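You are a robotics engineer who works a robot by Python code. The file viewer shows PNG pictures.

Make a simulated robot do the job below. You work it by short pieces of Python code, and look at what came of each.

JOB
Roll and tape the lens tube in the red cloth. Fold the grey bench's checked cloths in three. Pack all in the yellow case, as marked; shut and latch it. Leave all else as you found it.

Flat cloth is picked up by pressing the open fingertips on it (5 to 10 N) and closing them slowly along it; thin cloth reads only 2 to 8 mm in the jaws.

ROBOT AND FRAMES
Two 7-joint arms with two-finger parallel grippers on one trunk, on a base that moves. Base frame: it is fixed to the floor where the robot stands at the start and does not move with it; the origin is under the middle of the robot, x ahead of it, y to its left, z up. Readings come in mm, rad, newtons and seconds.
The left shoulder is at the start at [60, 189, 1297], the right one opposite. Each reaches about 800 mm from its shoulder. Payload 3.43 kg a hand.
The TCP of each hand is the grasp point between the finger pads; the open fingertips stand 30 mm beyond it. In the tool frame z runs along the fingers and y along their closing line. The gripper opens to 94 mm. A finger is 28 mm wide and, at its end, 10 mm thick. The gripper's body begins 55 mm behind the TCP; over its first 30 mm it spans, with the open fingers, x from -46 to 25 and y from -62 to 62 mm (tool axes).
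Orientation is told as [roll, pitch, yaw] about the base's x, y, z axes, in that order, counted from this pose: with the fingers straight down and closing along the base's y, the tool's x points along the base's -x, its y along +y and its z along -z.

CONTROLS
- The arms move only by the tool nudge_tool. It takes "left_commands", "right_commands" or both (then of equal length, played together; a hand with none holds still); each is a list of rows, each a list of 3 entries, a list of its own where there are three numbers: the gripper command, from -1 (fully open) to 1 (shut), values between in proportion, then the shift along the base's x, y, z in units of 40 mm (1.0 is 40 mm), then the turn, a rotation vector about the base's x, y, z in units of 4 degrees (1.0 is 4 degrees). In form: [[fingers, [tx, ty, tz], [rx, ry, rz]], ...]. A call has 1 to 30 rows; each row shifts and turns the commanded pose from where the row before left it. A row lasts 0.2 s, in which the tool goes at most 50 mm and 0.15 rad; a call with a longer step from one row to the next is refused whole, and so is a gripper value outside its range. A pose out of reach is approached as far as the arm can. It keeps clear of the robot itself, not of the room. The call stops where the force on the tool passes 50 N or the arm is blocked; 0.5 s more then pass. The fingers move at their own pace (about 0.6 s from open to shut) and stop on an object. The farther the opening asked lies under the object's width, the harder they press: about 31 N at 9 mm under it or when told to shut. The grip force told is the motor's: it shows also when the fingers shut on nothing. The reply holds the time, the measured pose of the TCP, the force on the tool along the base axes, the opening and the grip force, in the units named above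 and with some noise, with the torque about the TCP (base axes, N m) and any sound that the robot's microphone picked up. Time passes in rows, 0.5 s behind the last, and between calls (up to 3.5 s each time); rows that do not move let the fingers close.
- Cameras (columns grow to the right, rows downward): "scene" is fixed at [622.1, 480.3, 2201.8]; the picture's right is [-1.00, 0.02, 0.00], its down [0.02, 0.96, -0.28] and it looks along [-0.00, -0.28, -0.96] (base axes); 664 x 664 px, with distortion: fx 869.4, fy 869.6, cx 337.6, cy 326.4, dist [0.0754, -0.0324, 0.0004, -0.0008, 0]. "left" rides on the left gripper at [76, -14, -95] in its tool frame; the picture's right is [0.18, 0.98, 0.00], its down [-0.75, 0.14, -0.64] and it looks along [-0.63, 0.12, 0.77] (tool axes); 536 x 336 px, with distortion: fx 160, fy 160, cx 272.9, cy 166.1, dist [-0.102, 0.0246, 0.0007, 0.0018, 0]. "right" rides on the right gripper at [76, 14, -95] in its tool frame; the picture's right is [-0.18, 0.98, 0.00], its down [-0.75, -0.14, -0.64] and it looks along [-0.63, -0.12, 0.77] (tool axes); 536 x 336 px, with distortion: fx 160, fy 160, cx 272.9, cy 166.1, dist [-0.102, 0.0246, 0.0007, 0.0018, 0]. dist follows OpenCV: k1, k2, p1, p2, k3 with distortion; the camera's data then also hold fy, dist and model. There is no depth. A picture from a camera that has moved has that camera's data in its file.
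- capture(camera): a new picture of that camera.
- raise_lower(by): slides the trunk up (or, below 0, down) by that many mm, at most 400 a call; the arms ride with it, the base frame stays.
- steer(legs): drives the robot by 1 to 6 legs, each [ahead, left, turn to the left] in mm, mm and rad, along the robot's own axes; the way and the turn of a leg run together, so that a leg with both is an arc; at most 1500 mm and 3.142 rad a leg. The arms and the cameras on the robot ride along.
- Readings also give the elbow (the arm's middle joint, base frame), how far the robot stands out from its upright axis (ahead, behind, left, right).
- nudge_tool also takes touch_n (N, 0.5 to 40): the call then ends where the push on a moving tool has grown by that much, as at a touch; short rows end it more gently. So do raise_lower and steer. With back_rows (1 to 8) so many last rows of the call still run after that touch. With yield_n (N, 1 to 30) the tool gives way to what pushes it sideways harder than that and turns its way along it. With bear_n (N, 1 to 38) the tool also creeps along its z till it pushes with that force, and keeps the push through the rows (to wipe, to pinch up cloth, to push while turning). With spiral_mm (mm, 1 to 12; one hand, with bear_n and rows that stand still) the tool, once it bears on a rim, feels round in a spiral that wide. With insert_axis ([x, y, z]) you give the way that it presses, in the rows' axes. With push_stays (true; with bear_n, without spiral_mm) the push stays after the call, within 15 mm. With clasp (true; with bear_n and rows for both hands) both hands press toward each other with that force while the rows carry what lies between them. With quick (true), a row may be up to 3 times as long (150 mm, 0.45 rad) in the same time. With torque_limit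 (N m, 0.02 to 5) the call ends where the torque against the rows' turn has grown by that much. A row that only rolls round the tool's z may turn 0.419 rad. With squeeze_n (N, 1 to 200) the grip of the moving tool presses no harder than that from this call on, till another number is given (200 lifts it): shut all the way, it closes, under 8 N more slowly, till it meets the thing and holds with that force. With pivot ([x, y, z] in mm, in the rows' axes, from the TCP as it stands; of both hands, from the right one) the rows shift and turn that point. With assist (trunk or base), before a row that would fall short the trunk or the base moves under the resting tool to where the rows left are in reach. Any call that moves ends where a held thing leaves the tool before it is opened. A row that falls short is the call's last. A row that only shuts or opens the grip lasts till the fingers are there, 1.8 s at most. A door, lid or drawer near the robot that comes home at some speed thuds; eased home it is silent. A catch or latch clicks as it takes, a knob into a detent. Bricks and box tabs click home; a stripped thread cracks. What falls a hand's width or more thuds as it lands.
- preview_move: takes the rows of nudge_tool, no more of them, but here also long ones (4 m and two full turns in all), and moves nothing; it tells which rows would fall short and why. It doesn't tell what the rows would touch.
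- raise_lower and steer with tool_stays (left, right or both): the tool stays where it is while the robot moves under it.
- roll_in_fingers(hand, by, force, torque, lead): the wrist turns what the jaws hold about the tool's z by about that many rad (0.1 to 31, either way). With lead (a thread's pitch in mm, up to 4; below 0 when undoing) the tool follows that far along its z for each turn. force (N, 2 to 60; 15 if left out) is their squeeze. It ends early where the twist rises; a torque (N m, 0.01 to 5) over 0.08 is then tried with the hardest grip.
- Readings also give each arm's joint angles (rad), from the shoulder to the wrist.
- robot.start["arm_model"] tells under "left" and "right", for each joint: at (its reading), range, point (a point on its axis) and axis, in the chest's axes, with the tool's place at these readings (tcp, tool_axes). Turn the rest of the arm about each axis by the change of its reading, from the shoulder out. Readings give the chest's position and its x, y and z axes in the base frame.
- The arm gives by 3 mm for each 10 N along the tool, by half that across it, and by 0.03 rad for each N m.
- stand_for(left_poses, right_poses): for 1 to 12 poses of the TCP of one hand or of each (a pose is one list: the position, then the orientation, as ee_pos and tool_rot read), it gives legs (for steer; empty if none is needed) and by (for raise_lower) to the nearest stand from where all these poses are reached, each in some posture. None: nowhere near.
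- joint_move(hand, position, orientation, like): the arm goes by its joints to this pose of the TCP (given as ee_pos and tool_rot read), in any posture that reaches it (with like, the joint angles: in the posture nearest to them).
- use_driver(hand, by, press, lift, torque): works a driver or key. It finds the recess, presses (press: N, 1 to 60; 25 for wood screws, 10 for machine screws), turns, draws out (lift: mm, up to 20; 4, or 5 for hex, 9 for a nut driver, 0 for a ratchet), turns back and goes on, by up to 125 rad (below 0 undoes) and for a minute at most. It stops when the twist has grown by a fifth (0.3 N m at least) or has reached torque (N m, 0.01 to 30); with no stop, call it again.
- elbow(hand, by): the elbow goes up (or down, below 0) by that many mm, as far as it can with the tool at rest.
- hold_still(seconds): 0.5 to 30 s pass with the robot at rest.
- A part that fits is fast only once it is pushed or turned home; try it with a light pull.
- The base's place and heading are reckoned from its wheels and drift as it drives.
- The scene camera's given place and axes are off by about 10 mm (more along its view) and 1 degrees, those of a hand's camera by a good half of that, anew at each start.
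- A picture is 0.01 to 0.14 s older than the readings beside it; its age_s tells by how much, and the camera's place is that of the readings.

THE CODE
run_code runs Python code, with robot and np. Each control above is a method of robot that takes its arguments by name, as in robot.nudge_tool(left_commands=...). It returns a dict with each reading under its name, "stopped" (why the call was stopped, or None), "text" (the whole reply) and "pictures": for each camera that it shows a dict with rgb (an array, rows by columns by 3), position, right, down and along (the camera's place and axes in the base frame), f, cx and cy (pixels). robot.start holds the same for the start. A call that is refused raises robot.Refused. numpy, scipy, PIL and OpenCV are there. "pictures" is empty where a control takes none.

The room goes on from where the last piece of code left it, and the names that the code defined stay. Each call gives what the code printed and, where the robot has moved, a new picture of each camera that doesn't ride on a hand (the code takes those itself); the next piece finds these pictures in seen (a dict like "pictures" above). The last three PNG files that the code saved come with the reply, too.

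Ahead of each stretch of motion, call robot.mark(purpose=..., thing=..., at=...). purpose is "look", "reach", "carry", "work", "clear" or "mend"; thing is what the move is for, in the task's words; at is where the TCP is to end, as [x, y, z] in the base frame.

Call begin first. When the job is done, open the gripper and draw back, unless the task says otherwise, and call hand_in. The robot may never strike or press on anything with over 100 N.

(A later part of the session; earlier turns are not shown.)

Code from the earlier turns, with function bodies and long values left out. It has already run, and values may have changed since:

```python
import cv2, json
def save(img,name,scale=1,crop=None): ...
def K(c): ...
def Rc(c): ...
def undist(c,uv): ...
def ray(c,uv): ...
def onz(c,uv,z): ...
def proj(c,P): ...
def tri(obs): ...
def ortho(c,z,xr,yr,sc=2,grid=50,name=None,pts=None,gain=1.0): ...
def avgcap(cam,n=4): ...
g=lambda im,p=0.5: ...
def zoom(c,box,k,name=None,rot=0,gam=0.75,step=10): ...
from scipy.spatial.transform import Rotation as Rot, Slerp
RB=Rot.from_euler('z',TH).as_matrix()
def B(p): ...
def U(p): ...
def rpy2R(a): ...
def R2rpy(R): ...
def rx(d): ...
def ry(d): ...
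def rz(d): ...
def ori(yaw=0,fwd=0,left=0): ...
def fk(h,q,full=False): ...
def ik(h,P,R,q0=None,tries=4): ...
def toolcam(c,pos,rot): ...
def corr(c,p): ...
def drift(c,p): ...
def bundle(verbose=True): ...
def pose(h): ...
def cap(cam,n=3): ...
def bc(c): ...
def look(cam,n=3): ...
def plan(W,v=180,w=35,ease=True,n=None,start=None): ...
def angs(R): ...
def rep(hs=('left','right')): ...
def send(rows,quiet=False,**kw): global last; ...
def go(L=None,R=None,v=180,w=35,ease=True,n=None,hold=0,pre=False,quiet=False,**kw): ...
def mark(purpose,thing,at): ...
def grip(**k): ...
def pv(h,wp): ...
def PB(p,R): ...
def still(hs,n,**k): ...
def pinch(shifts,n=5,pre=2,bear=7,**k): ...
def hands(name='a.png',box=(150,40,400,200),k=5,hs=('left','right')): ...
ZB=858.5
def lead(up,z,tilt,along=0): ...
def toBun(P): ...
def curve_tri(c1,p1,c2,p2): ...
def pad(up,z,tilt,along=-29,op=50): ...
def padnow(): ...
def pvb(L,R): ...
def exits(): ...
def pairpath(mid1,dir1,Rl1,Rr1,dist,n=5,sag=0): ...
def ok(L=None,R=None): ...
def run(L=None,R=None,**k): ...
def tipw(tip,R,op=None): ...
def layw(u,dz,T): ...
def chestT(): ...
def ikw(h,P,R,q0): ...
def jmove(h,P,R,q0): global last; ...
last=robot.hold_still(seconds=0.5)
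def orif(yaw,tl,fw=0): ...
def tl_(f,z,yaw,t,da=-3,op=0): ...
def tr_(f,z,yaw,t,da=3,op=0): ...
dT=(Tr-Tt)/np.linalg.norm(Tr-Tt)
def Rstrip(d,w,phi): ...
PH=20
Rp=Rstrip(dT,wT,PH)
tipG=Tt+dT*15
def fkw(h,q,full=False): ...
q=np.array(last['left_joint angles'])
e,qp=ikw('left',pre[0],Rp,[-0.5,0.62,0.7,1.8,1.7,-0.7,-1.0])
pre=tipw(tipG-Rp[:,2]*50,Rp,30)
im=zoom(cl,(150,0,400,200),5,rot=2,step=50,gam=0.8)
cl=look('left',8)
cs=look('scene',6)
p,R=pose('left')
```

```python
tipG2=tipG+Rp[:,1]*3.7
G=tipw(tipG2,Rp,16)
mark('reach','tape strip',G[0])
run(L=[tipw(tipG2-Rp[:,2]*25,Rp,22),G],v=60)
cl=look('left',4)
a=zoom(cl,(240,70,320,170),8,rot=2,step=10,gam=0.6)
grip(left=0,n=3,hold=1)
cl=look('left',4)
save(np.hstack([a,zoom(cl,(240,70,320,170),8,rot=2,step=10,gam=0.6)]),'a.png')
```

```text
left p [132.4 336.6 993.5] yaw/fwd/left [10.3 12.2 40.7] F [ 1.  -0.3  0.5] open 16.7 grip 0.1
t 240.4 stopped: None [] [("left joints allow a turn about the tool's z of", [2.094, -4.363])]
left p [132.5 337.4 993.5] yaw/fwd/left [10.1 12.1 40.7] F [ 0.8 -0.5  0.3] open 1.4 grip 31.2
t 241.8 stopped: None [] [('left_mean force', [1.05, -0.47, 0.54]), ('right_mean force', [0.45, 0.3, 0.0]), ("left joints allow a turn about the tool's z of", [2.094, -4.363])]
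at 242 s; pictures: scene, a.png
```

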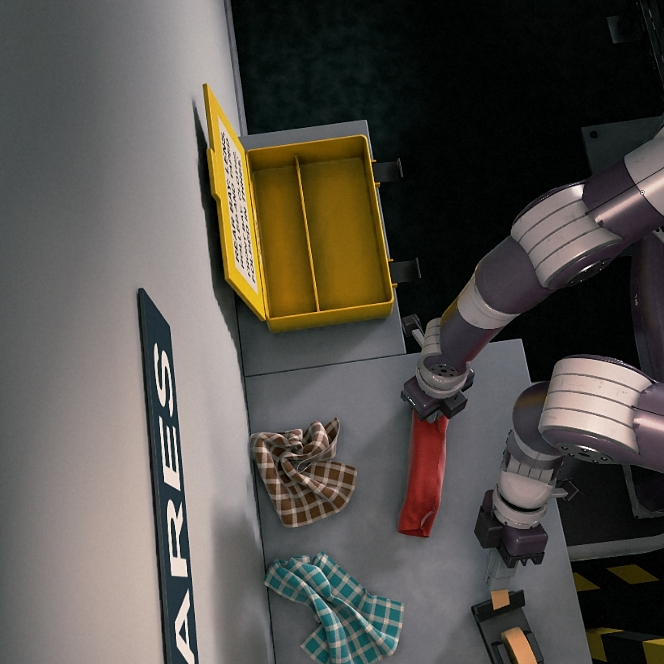

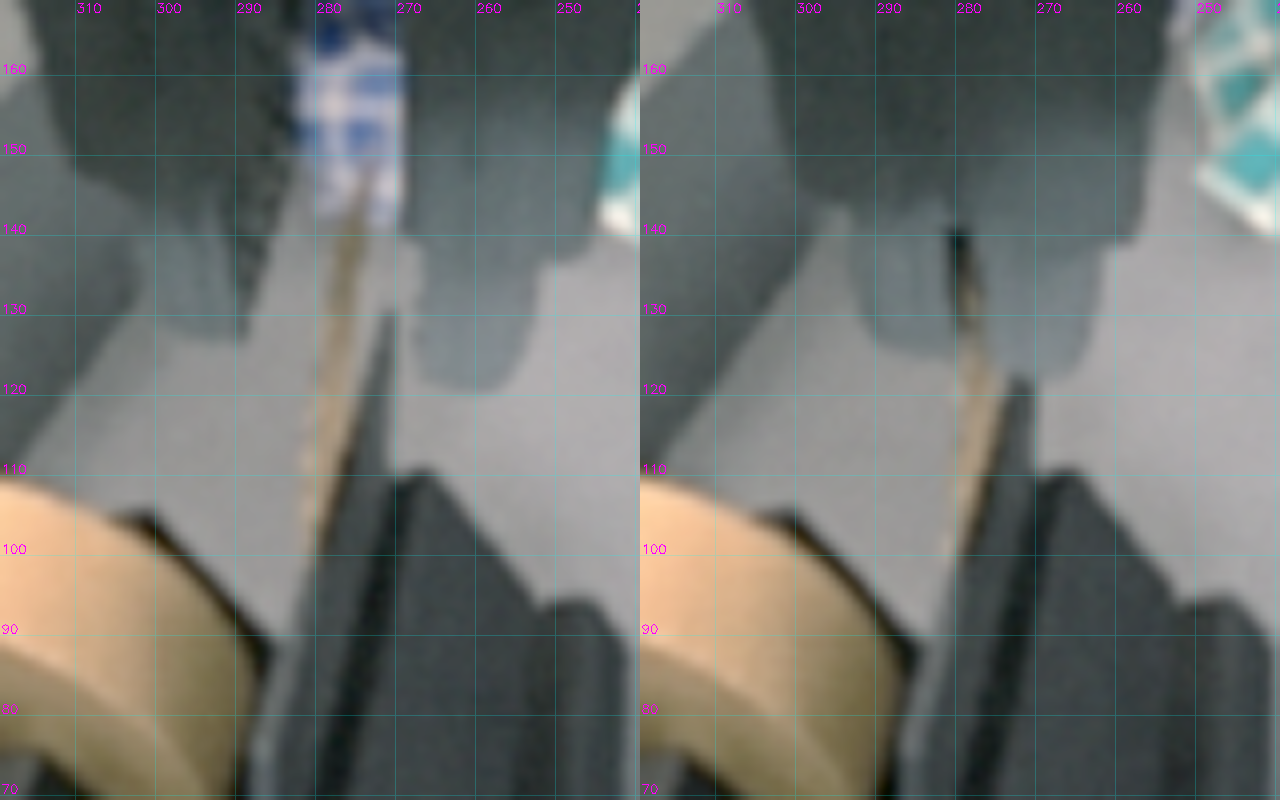

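```python
p,R=pose('left'); nT=Rp[:,1]
mark('carry','tape strip, peel it off',p+nT*18-dT*8)
run(L=[(p+nT*18-dT*8,R,0)],v=25,touch_n=10,hold=2)
cl=look('left',4); cs=look('scene',3)
save(np.hstack([zoom(cl,(240,50,320,150),9,rot=2,step=10,gam=0.6),zoom(cs,(465,540,555,640),9,step=10,gam=0.7)]),'a.png')
print(last['text'])
```

```text
left p [ 130.   346.2 1009.9] yaw/fwd/left [10.3 12.3 40.7] F [ 1.3  0.2 -3. ] open 1.4 grip 31.2
t 243.6 stopped: None [] [('left_mean force', [1.24, 0.47, -3.03]), ('right_mean force', [0.36, 0.22, -0.09]), ("left joints allow a turn about the tool's z of", [2.094, -4.363])]
clock: 243.6
left_ee_pos: [411.5, 474.3, 1009.9]
left_tool_rot: [0.691, -0.279, 0.12]
left_wrist_force: [1.3, 0.4, -3.0]
left_mean force: [1.24, 0.47, -3.03]
left_moment: [-0.02, 0.12, 0.13]
left_opening: 1.4
left_grip_force: 31.2
left_joint angles: [-0.421, 0.665, 0.764, 1.836, 1.545, -0.733, -0.962]
left_elbow: [381.1, 339.1, 1435.0]
right_ee_pos: [496.1, 231.3, 941.8]
right_tool_rot: [-0.126, -0.134, 2.19]
right_wrist_force: [0.6, 0.4, 0.1]
right_mean force: [0.36, 0.22, -0.09]
right_moment: [-0.04, 0.06, -0.01]
right_opening: 2.0
right_grip_force: 26.2
right_joint angles: [-0.337, 0.592, 1.138, 1.129, 0.717, 0.234, -2.431]
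right_elbow: [391.1, 147.0, 1395.0]
left joints allow a turn about the tool's z of: [2.094, -4.363]
trunk travel left (down, up): [-891.0, 99.0]
robot x, y, heading: [94.0, 222.1, 0.107]
stands out: [450.0, 240.0, 280.0, 270.0]
chest position: [96.8, 225.0, 1321.9]
chest axes: [[0.9941, 0.1086, -0.0019], [-0.1087, 0.9941, -0.0003], [0.0019, 0.0005, 1.0]]
at 244 s; pictures: scene, a.png
```

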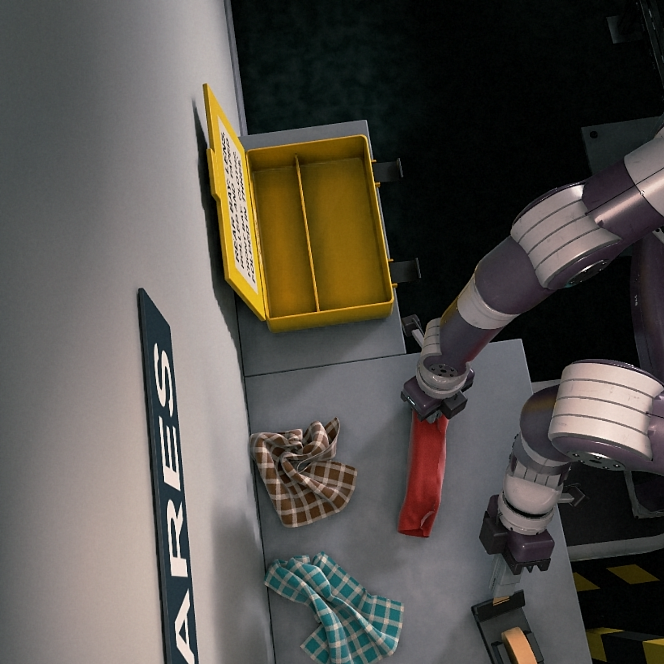

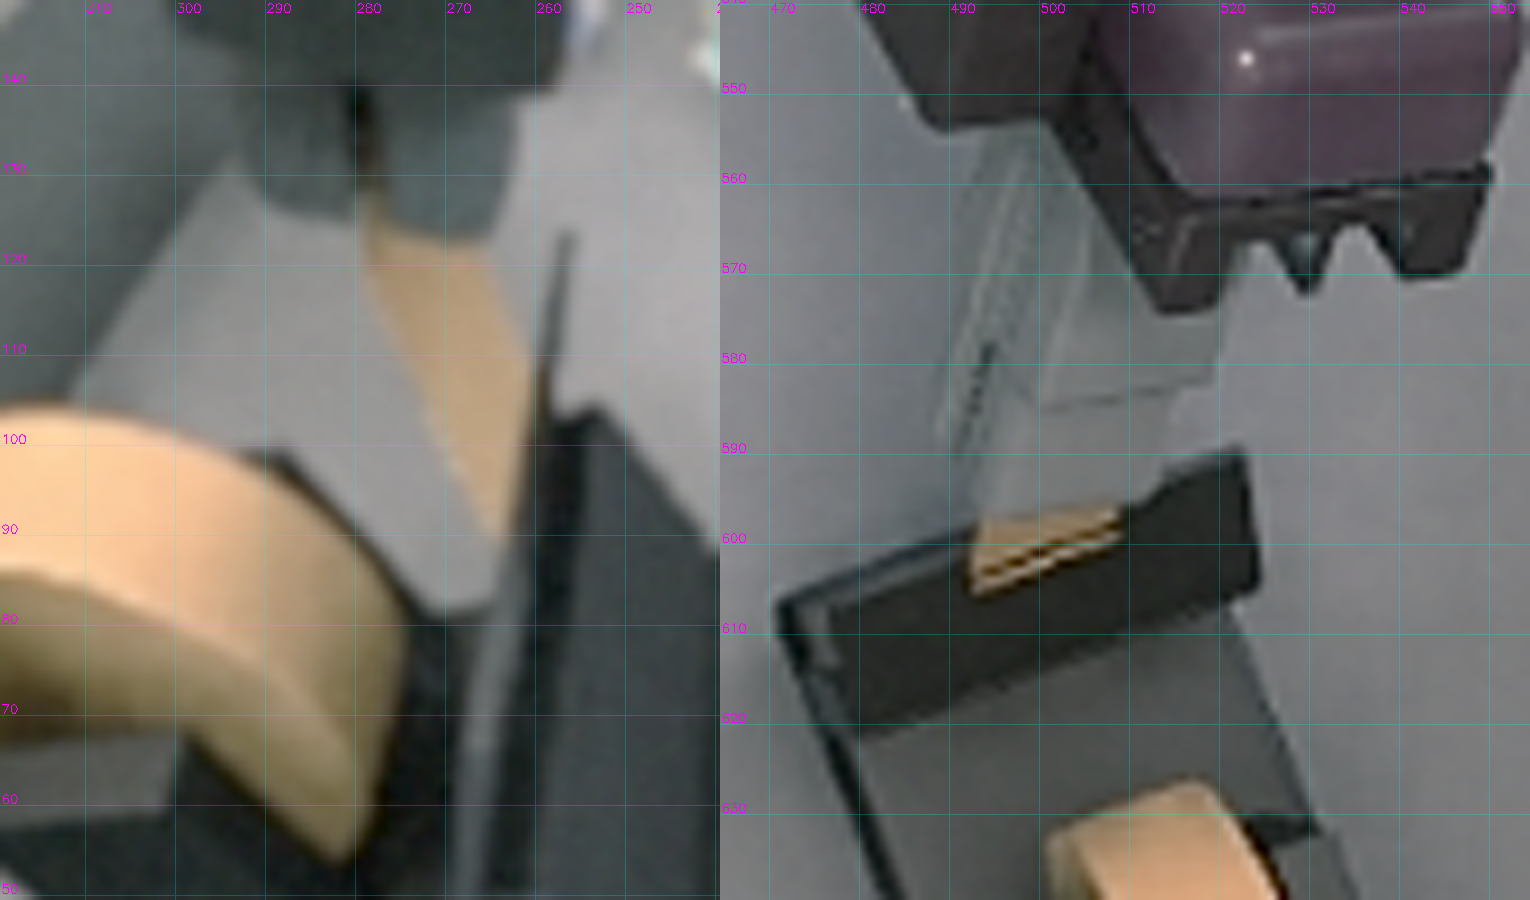

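```python
p,R=pose('left'); d=np.array([0.05,-0.3,0.95])
mark('carry','tape strip, peel it off',p+d*22)
run(L=[(p+d*22,R,0)],v=25,touch_n=8,hold=2)
cl=look('left',4); cs=look('scene',3)
save(np.hstack([zoom(cl,(240,50,320,150),9,rot=2,step=10,gam=0.6),zoom(cs,(465,540,555,640),9,step=10,gam=0.7)]),'a.png')
```

```text
left p [ 131.7  339.3 1031.5] yaw/fwd/left [10.4 12.2 40.8] F [ 0.9 -0.7  0.6] open 1.4 grip 31.1
t 245.6 stopped: None [] [('left_mean force', [1.09, -0.45, 0.67]), ('right_mean force', [0.35, 0.24, -0.06]), ("left joints allow a turn about the tool's z of", [2.094, -4.538])]
at 246 s; pictures: scene, a.png
```

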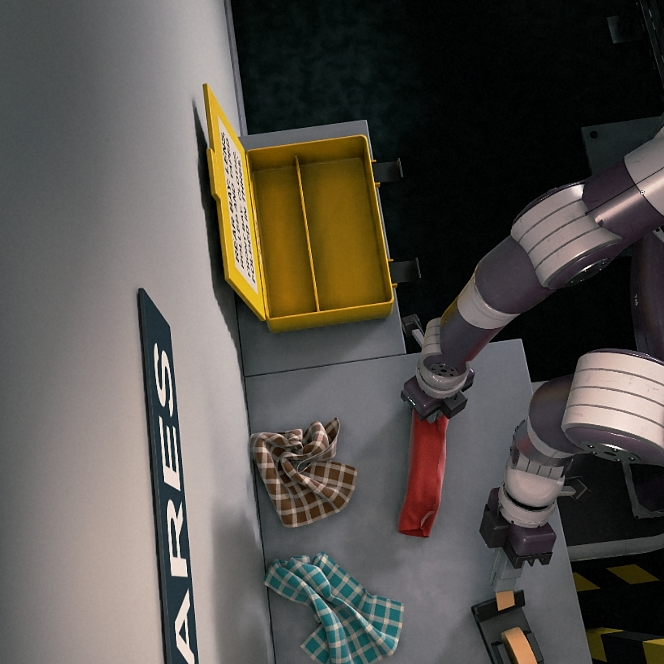

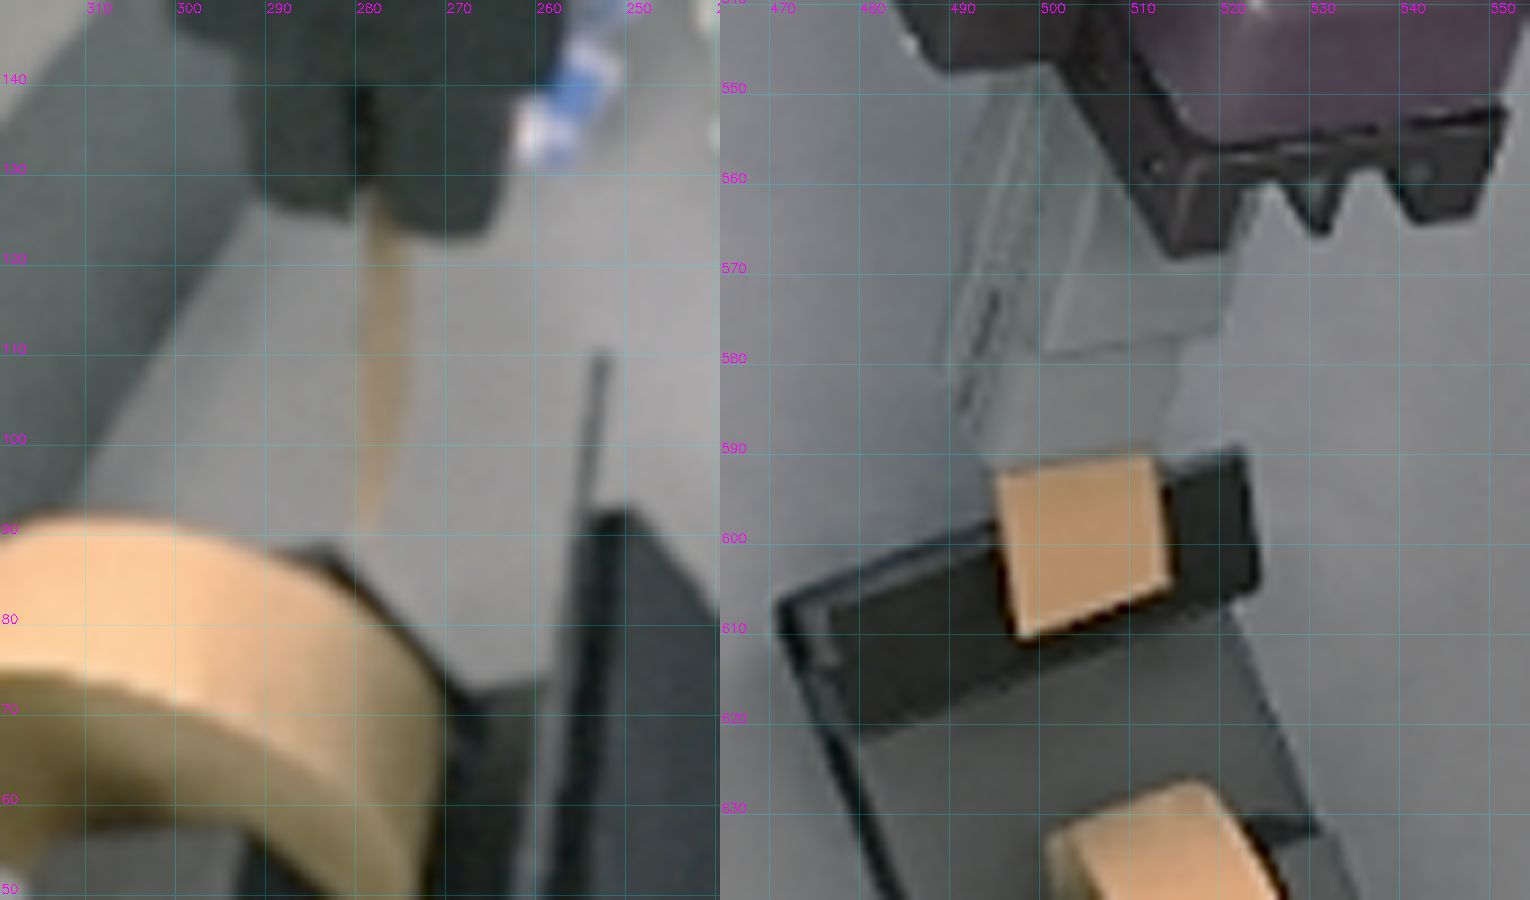

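```python
cs=look('scene',8)
ortho(cs,ZB+42,(140,280),(50,290),6,grid=20,gain=1.5,name='a.png')
cl=look('left',5)
save(zoom(cl,(0,0,270,200),5,rot=2,step=50,gam=0.8),'b.png')
```

```text
at 246 s; pictures: a.png, b.png
```

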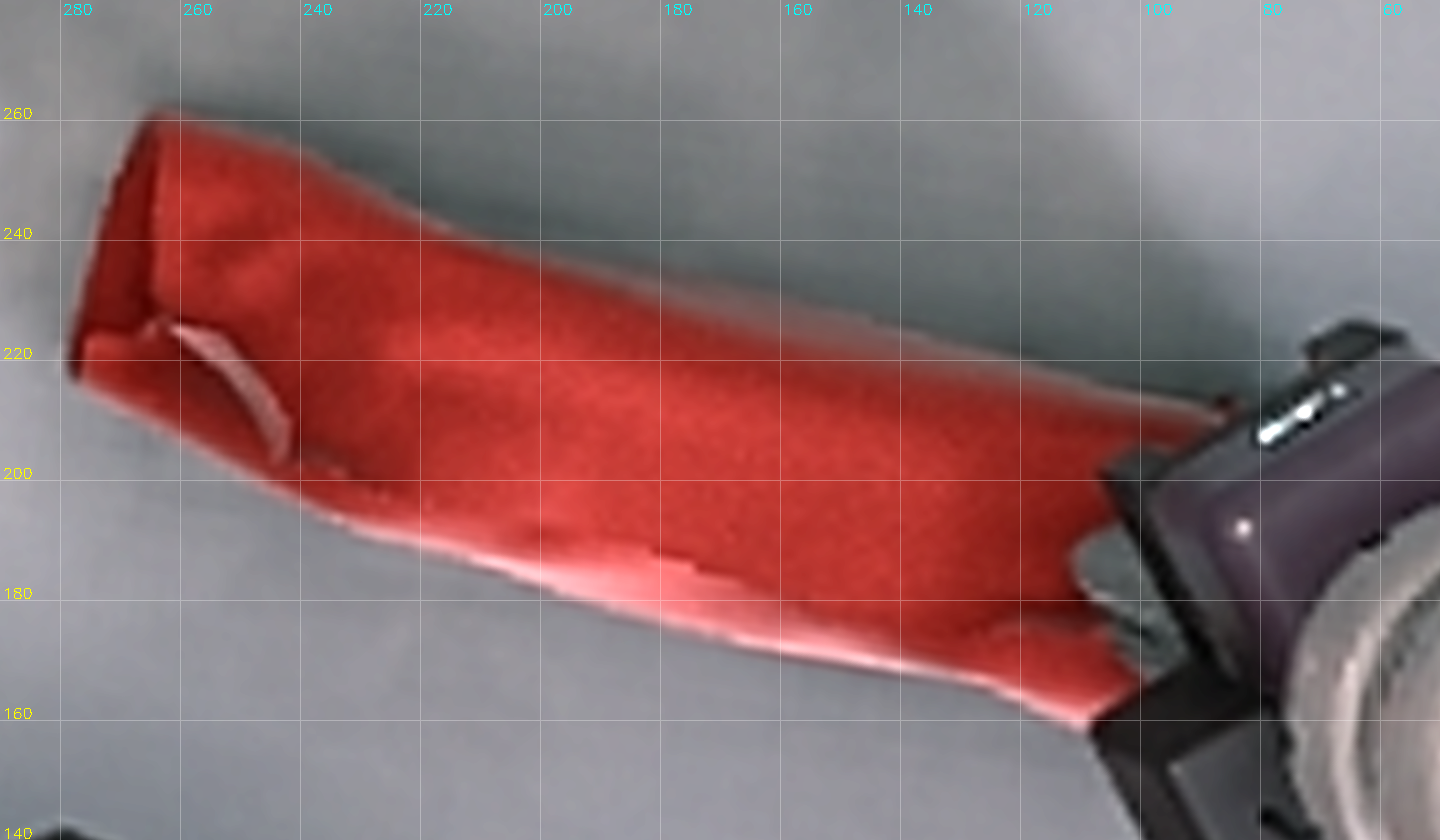

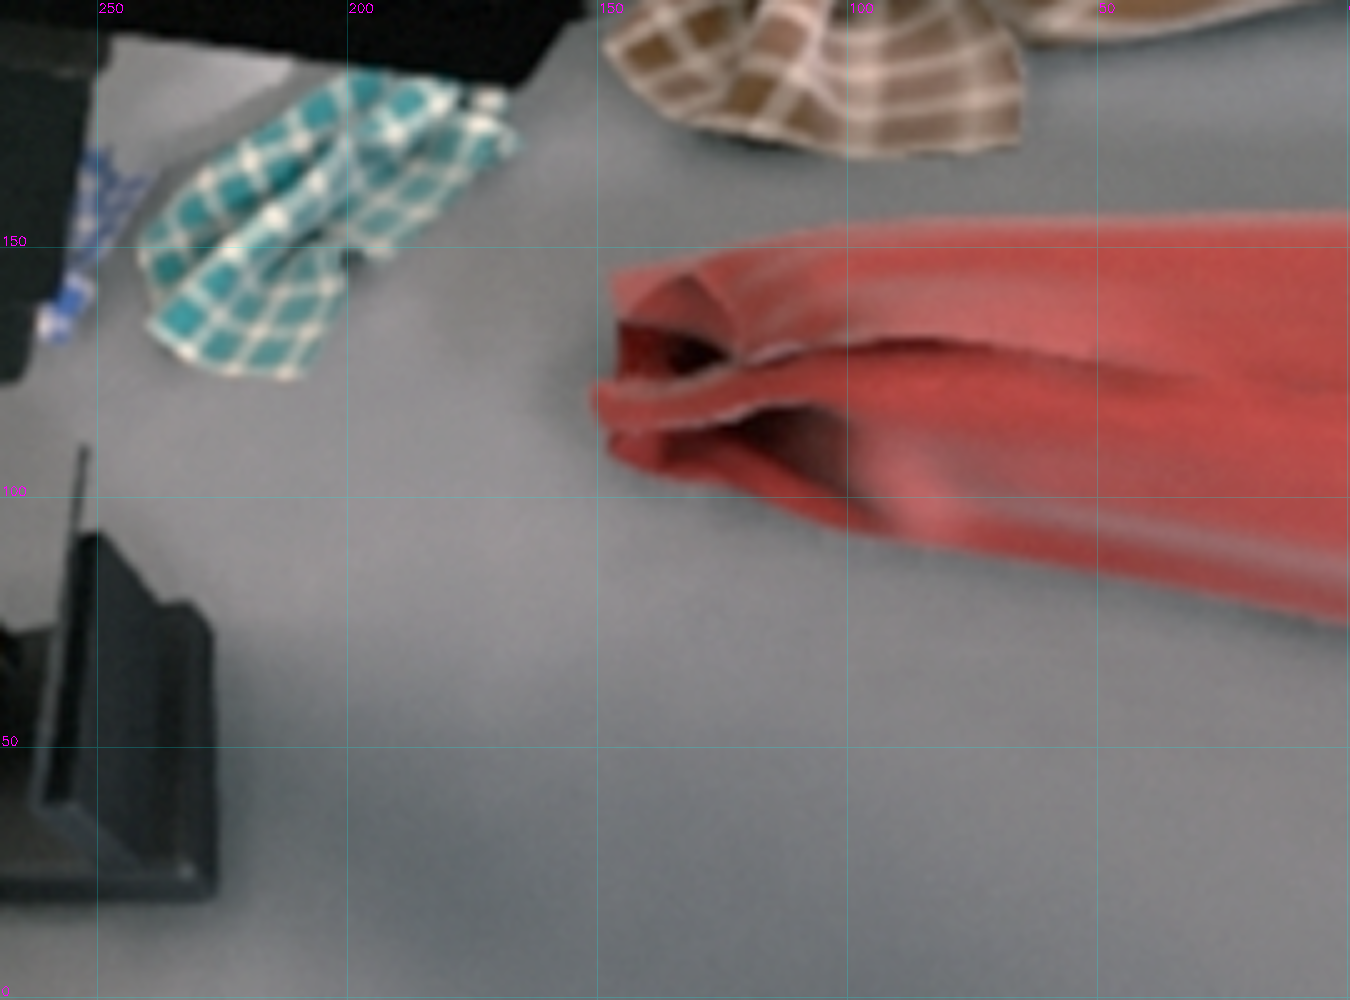

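```python
for uv in [(50,125),(70,129),(30,122.5)]:
    print(uv,[onz(cl,uv,ZB+z)[:2].round(1).tolist() for z in (30,36,42)])
ang=np.radians(13); fv=np.array([np.cos(ang),-np.sin(ang),0]); av=np.array([np.sin(ang),np.cos(ang),0]); ez=np.array([0,0,1.])
C=np.array([201.,158,ZB]); CL=C+[-4,-5,0]; CR=C+[3,5,0]
def Rapp(al): 
    return Rstrip(fv*np.cos(np.radians(al))-ez*np.sin(np.radians(al)),-av,PH)
Ra=Rapp(27)
S=tipw(CL+fv*-36+ez*86,Ra,0)
p,R=pose('left')
Rm=Slerp([0,1],Rot.from_matrix([R,Ra]))(0.5).as_matrix(); print(angs(Rm),angs(Ra),S[0].round(1))
Lw=[((135,275,1025),Slerp([0,1],Rot.from_matrix([R,Ra]))(0.35).as_matrix(),0),((137,205,995),Slerp([0,1],Rot.from_matrix([R,Ra]))(0.8).as_matrix(),0),S]
print(pv('left',Lw))
print(pv('left',Lw+[tipw(CL+fv*-39+ez*47,Ra,0)]))
```

```text
(50, 125) [[201.2, 201.2], [196.2, 203.4], [191.2, 205.6]]
(70, 129) [[207.5, 209.5], [202.3, 211.4], [197.0, 213.3]]
(30, 122.5) [[197.8, 194.1], [192.9, 196.5], [188.0, 198.9]]
[-40.4  53.7  21.6] [-139.    47.6  -50.7] [139.8 176.7 957.3]
left hand would fall short: row 7, 8, 9, 10, 11, 12, 13, 14 (row 7: the arm would meet the robot's body; short by 12.0 mm and 0.14 rad; another posture of the arm reaches the last pose; with assist the robot looks for a place from which the rows are in reach)
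left hand would fall short: row 7, 8, 9, 10, 11, 12, 13, 14, 15 (row 7: the arm would meet the robot's body; short by 12.0 mm and 0.14 rad; another posture of the arm reaches the last pose; with assist the robot looks for a place from which the rows are in reach)
at 246 s; pictures: scene
```

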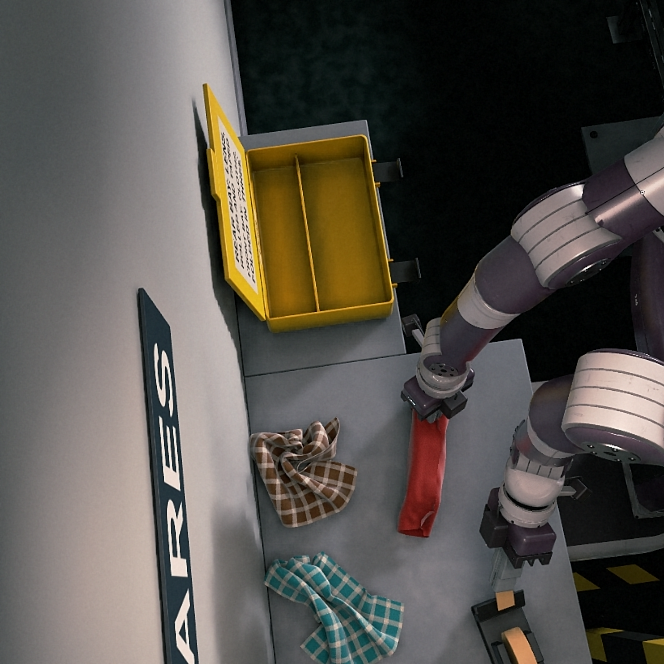

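```python
q=np.array(last['left_joint angles'])
e,qs=ikw('left',S[0],Ra,[-0.14,0.9,1.2,1.35,-0.45,-1.4,-1.55]); print(q.round(2),qs.round(2),e)
Lw=[]
for s in np.linspace(0,1,7)[1:]:
    P,R,pts=fkw('left',q+(qs-q)*s,True); Lw.append((P,R,0))
    print(round(s,2),'tip',(P+R[:,2]*30).round(),'tape end',(P+R@[18,0,79]).round(),'cam',(P+R@[76,-14,-95]).round(),'wrist',pts[5].round(),'elbow',pts[3].round())
Lw[-1]=S
print(pv('left',Lw))
print(pv('left',Lw+[tipw(CL+fv*-39+ez*47,Ra,0)]))
```

```text
[-0.44  0.61  0.72  1.9   1.61 -0.73 -1.02] [-0.27  0.88  1.3   1.41 -0.3  -1.56 -1.54] 0.0007129773325786527
0.17 tip [175. 366. 999.] tape end [179. 403. 963.] cam [  53.  307. 1057.] wrist [  79.  219. 1156.] elbow [  83.  217. 1429.]
0.33 tip [208. 351. 984.] tape end [225. 389. 952.] cam [  74.  333. 1042.] wrist [  68.  232. 1130.] elbow [  87.  224. 1402.]
0.5 tip [229. 317. 967.] tape end [258. 349. 937.] cam [  96.  343. 1024.] wrist [  53.  245. 1105.] elbow [  88.  232. 1375.]
0.67 tip [229. 269. 951.] tape end [268. 289. 922.] cam [ 111.  337. 1005.] wrist [  35.  259. 1083.] elbow [  86.  240. 1350.]
0.83 tip [206. 214. 942.] tape end [251. 219. 915.] cam [114. 319. 987.] wrist [  13.  271. 1062.] elbow [  80.  250. 1326.]
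1.0 tip [162. 161. 945.] tape end [207. 151. 921.] cam [102. 292. 974.] wrist [ -12.  284. 1045.] elbow [  71.  260. 1304.]
every row is in reach
every row is in reach
at 246 s; pictures: scene
```

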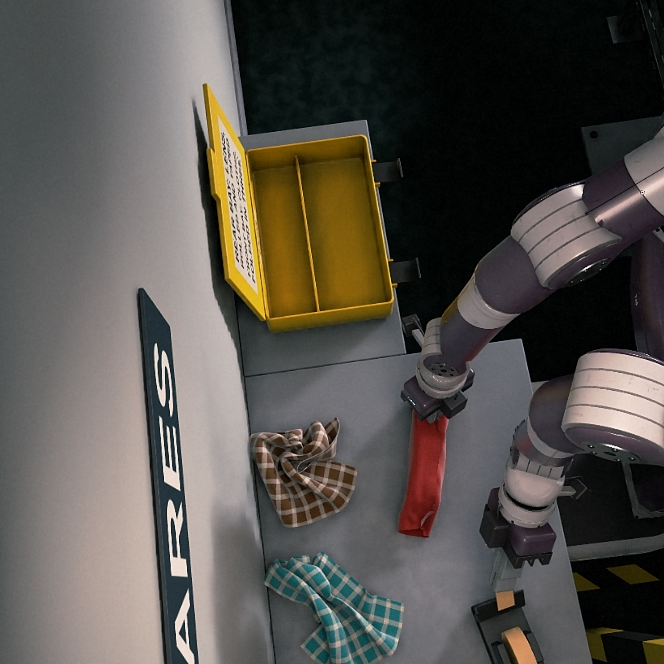

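```python
tips=[(155,345,1008),(178,325,1003),(195,292,993),(198,252,978),(185,205,962)]
L2=[tipw(t,w[1],0) for t,w in zip(tips,Lw[:5])]+[S]
mark('carry','tape, to the seam of the roll',S[0])
run(L=L2,v=150,w=40,hold=2)
print(np.round(last['left_joint angles'],2))
cl=look('left',5); cs=look('scene',5)
save(zoom(cl,(130,0,400,200),5,rot=2,step=50,gam=0.8),'b.png')
ortho(cs,ZB+60,(120,280),(50,290),5,grid=20,gain=1.3,name='a.png')
```

```text
left p [139.1 176.3 957.6] yaw/fwd/left [-138.9   47.7  -50.6] F [ 1.6 -0.2 -0.2] open 1.4 grip 31.1
t 249.7 stopped: None [] [('left_mean force', [1.74, -0.2, -0.36]), ('right_mean force', [0.24, 0.24, -0.05]), ("left joints allow a turn about the tool's z of", [1.396, -4.538])]
[-0.28  1.01  1.1   1.57 -0.29 -1.65 -1.56]
at 250 s; pictures: scene, b.png, a.png
```

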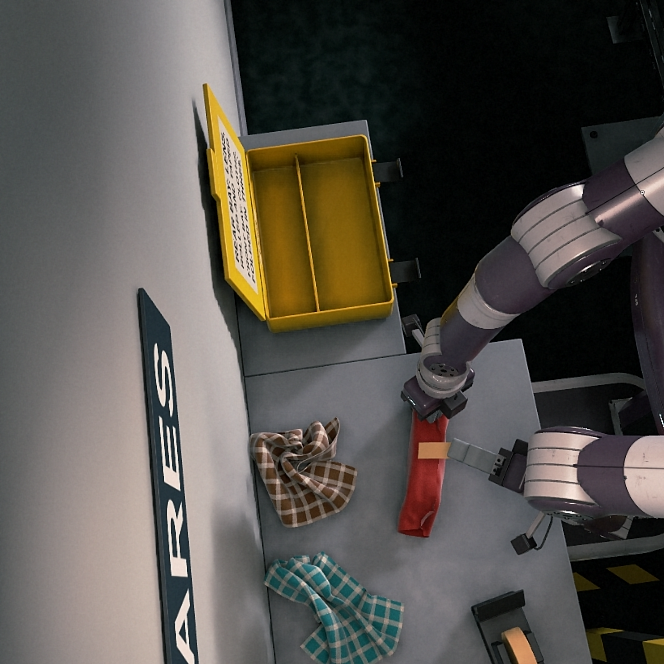

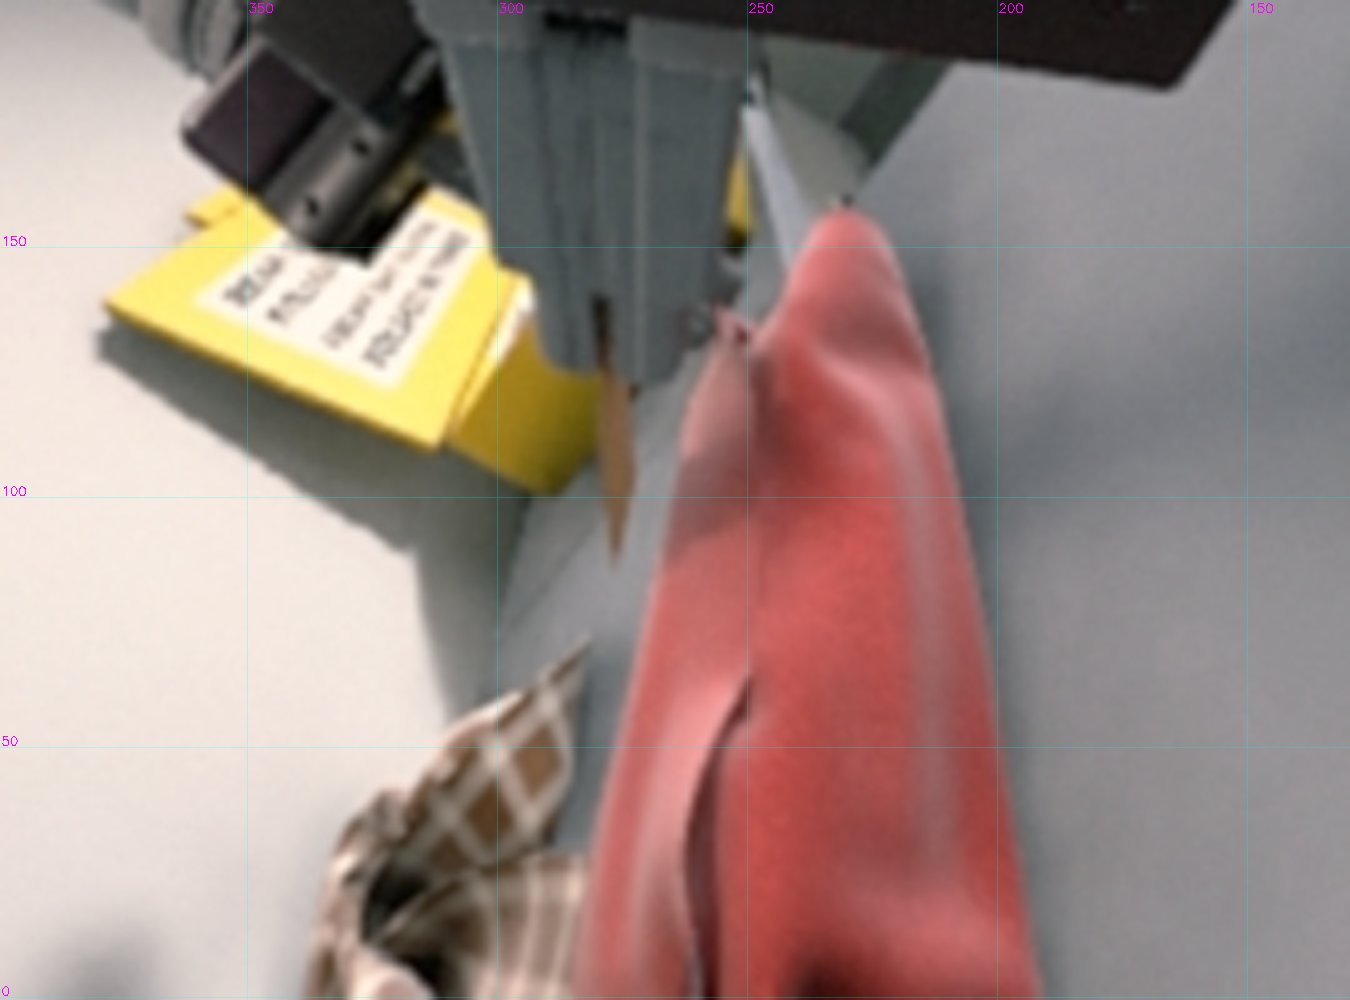

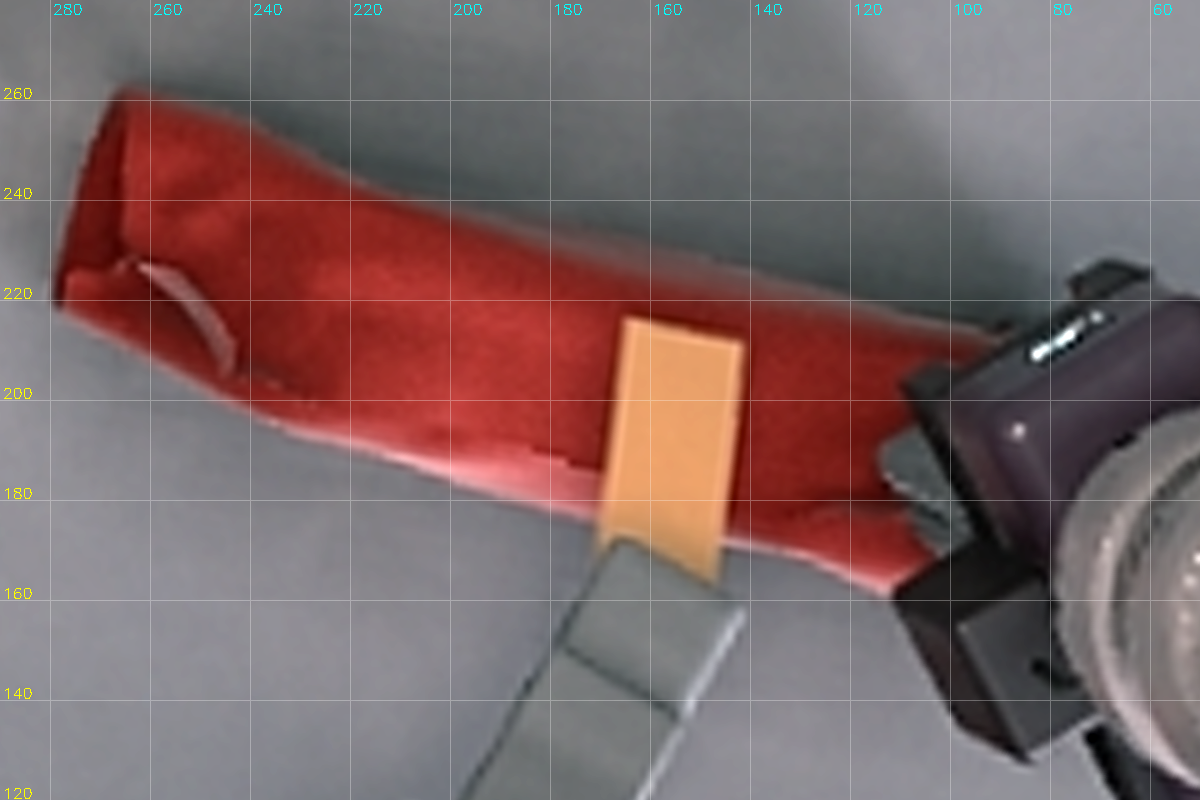

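```python
Ra2=rz(-4)@Rapp(25)
Lw=[tipw(CL+fv*-34+av*2+ez*67,Ra2,0),tipw(CL+fv*-37+av*2+ez*48,Ra2,0)]
mark('work','tape, lay it on the roll',Lw[-1][0])
run(L=Lw,v=30,hold=2)
cl=look('left',5); cs=look('scene',5)
a=zoom(cl,(200,20,330,170),6,rot=2,step=50,gam=0.8)
b=ortho(cs,ZB+45,(110,260),(80,230),6,grid=20,gain=1.3)
save(np.hstack([a,b]),'a.png')
```

```text
left p [139.8 180.9 917.9] yaw/fwd/left [-144.7   45.3  -55.6] F [ 1.4 -0.3 -0.1] open 1.4 grip 30.7
t 252.0 stopped: None [] [('left_mean force', [1.54, -0.12, -0.34]), ('right_mean force', [0.26, 0.35, -0.02]), ("left joints allow a turn about the tool's z of", [1.396, -4.712])]
at 252 s; pictures: scene, a.png
```

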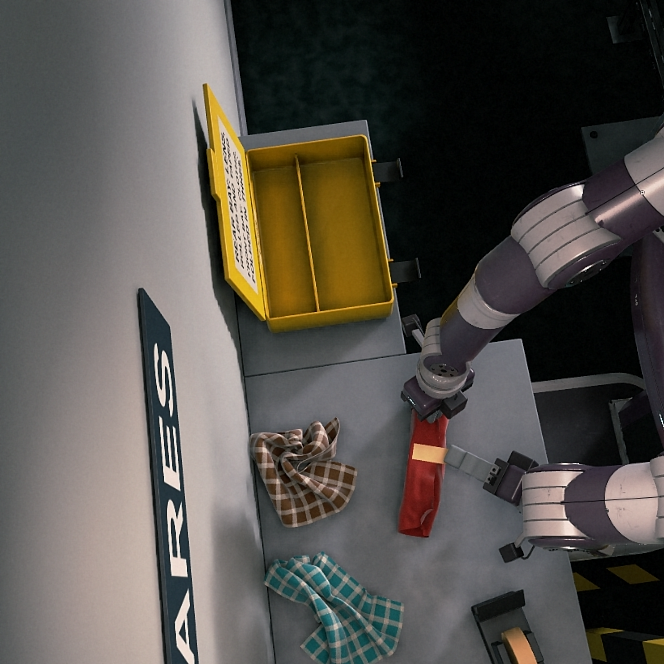

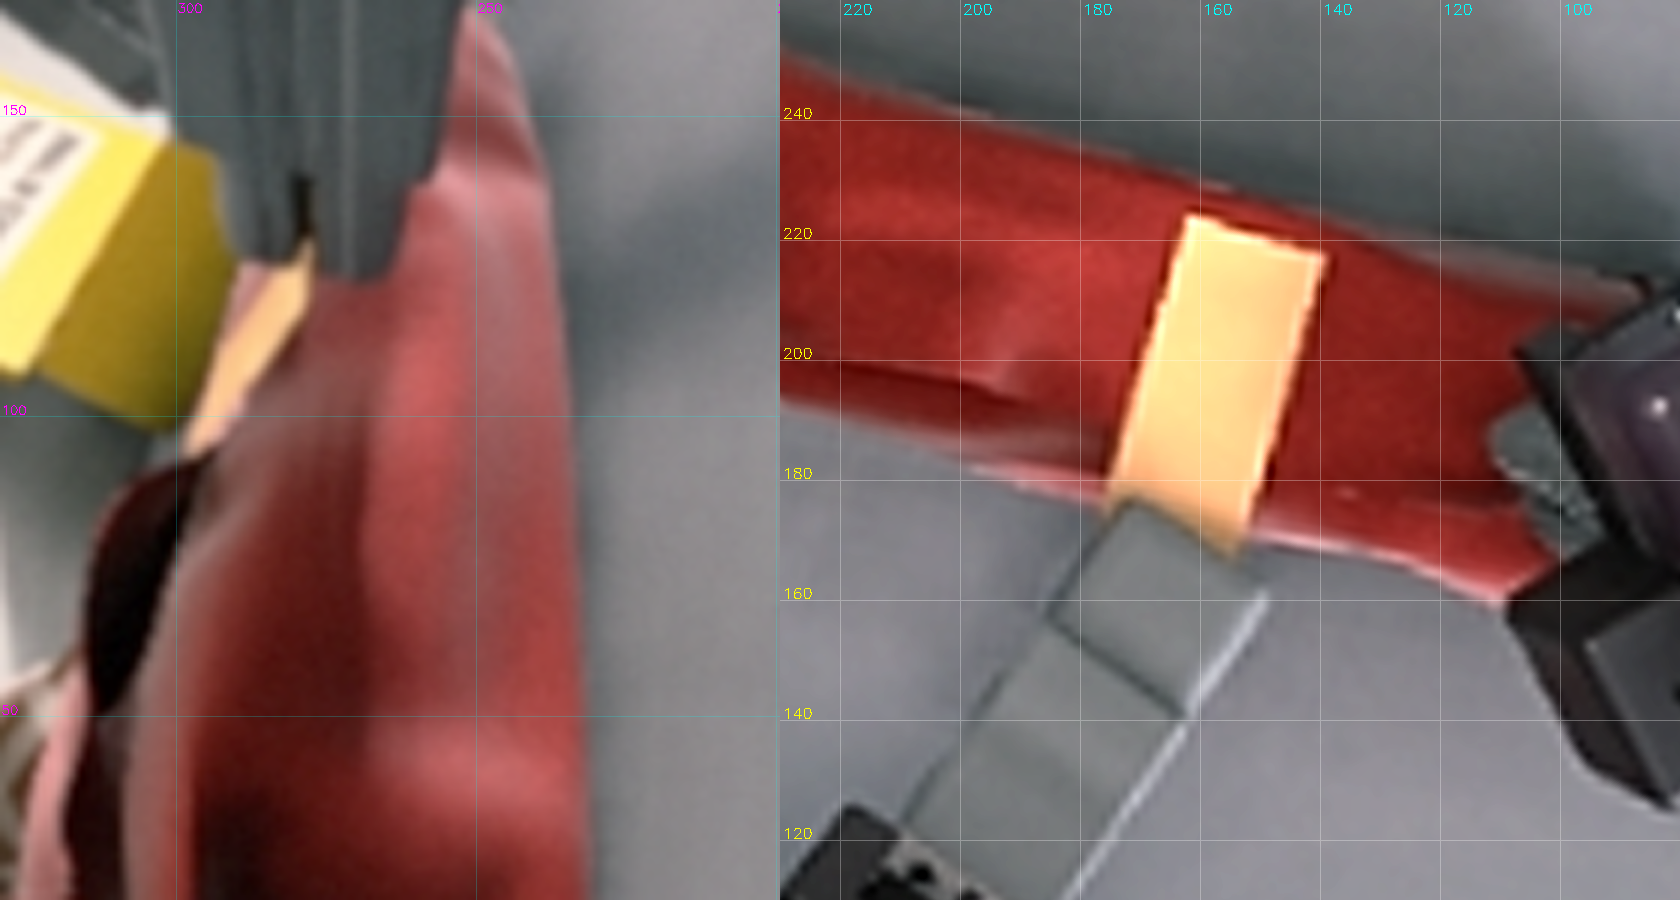

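```python
Lw=[tipw(CL+fv*-45+av*2+ez*46,Ra2,0)]
mark('work','tape, draw the roll snug',Lw[-1][0])
run(L=Lw,v=15,hold=2)
cl=look('left',5); cs=look('scene',5)
a=zoom(cl,(200,20,330,170),6,rot=2,step=50,gam=0.8)
b=ortho(cs,ZB+45,(110,260),(80,230),6,grid=20,gain=1.3)
save(np.hstack([a,b]),'a.png')
```

```text
left p [132.6 182.1 916.5] yaw/fwd/left [-144.7   45.7  -55.4] F [ 1.7 -0.5 -0.2] open 1.4 grip 31.3
t 253.5 stopped: None [] [('left_mean force', [1.8, -0.26, -0.11]), ('right_mean force', [0.11, 0.38, -0.02]), ("left joints allow a turn about the tool's z of", [1.396, -4.712])]
at 254 s; pictures: scene, a.png
```

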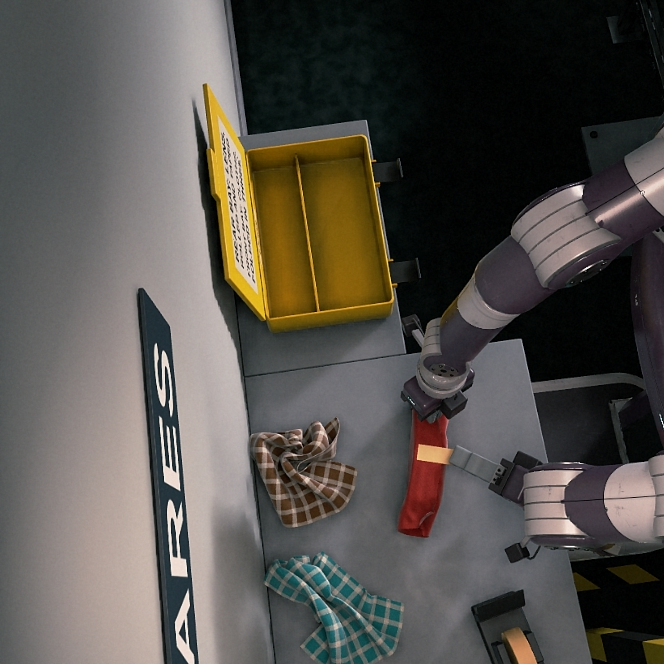

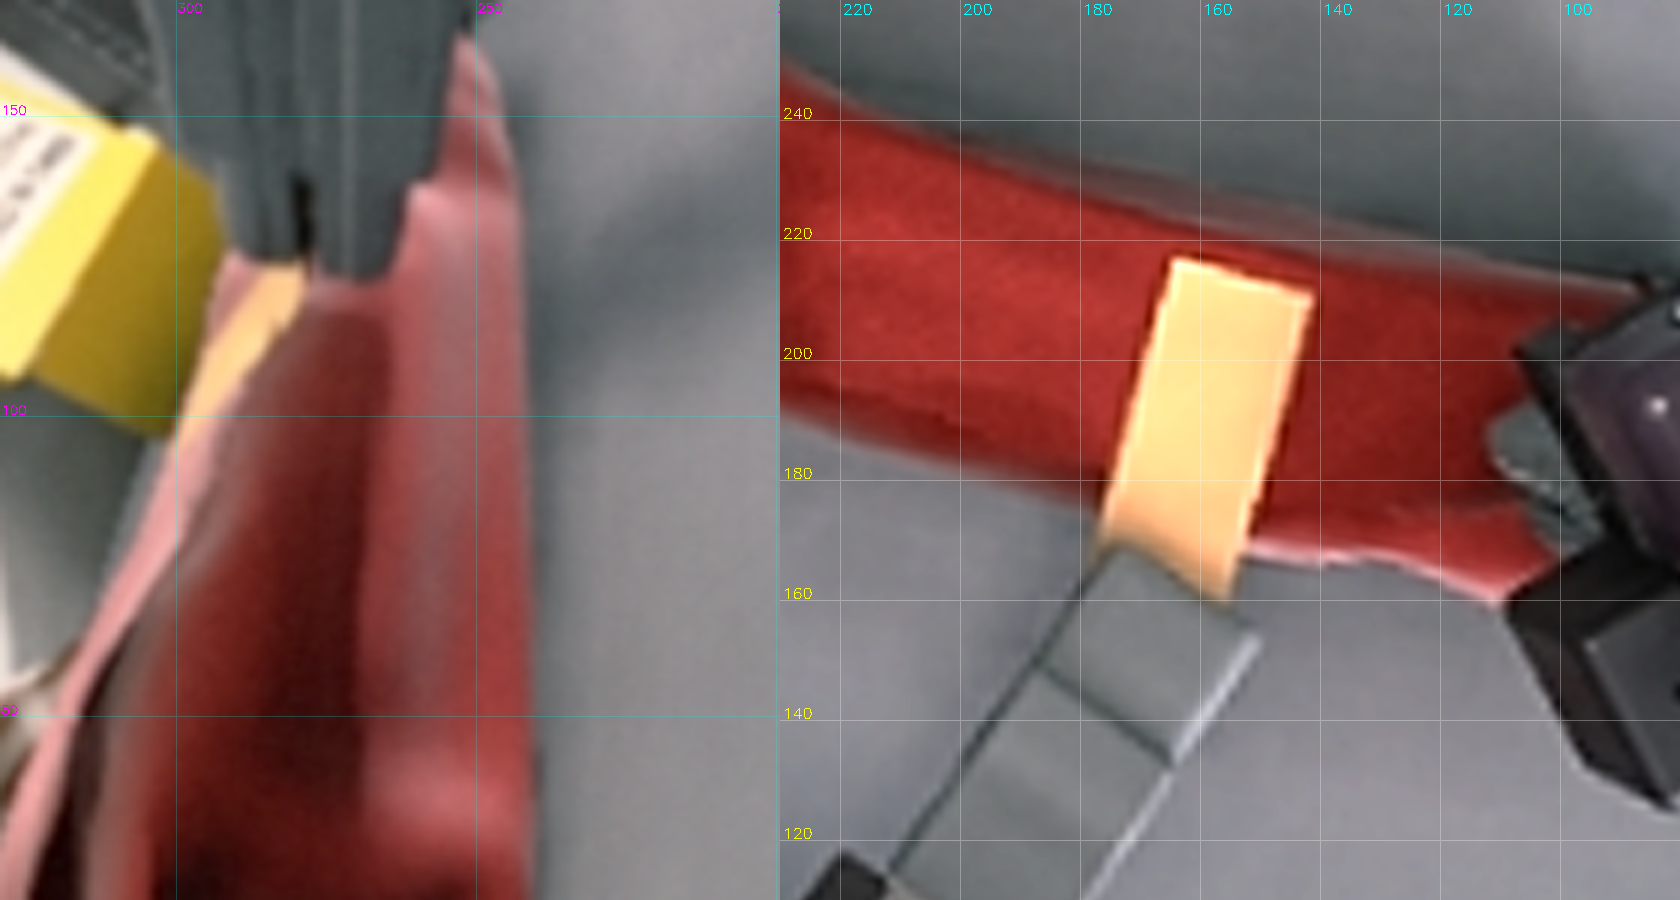

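```python
p,R=pose('right'); e208=np.array([np.cos(np.radians(208)),np.sin(np.radians(208)),0])
mark('clear','red cloth, right corner',p+[0,0,35])
Pp=np.array([202.,161,0])
run(R=[(p+e208*3,R,8),(p+e208*7+[0,0,2],R,18),(p+e208*9+[0,0,26],R,20)],v=[12,14,70],quiet=True)
mark('work','tape, press it on the outer layer',Pp+[0,0,933])
run(R=[((190,128,975),orif(97,5),10),(Pp+[0,0,960],ori(77),0),(Pp+[0,0,942],ori(77),0)],v=[110,90,60])
cl=look('left',5); cr=look('right',5)
save(np.hstack([zoom(cl,(200,20,350,170),5,rot=2,step=50,gam=0.8),zoom(cr,(200,40,350,190),5,rot=2,step=50,gam=0.8)]),'a.png')
```

```text
right p [201.8 161.4 941.1] yaw/fwd/left [77.3  0.   0. ] F [ 0.5  0.3 -0.1] open 0.0 grip 24.0
t 257.9 stopped: None [] [("right joints allow a turn about the tool's z of", [3.665, -2.094])]
at 258 s; pictures: scene, a.png
```

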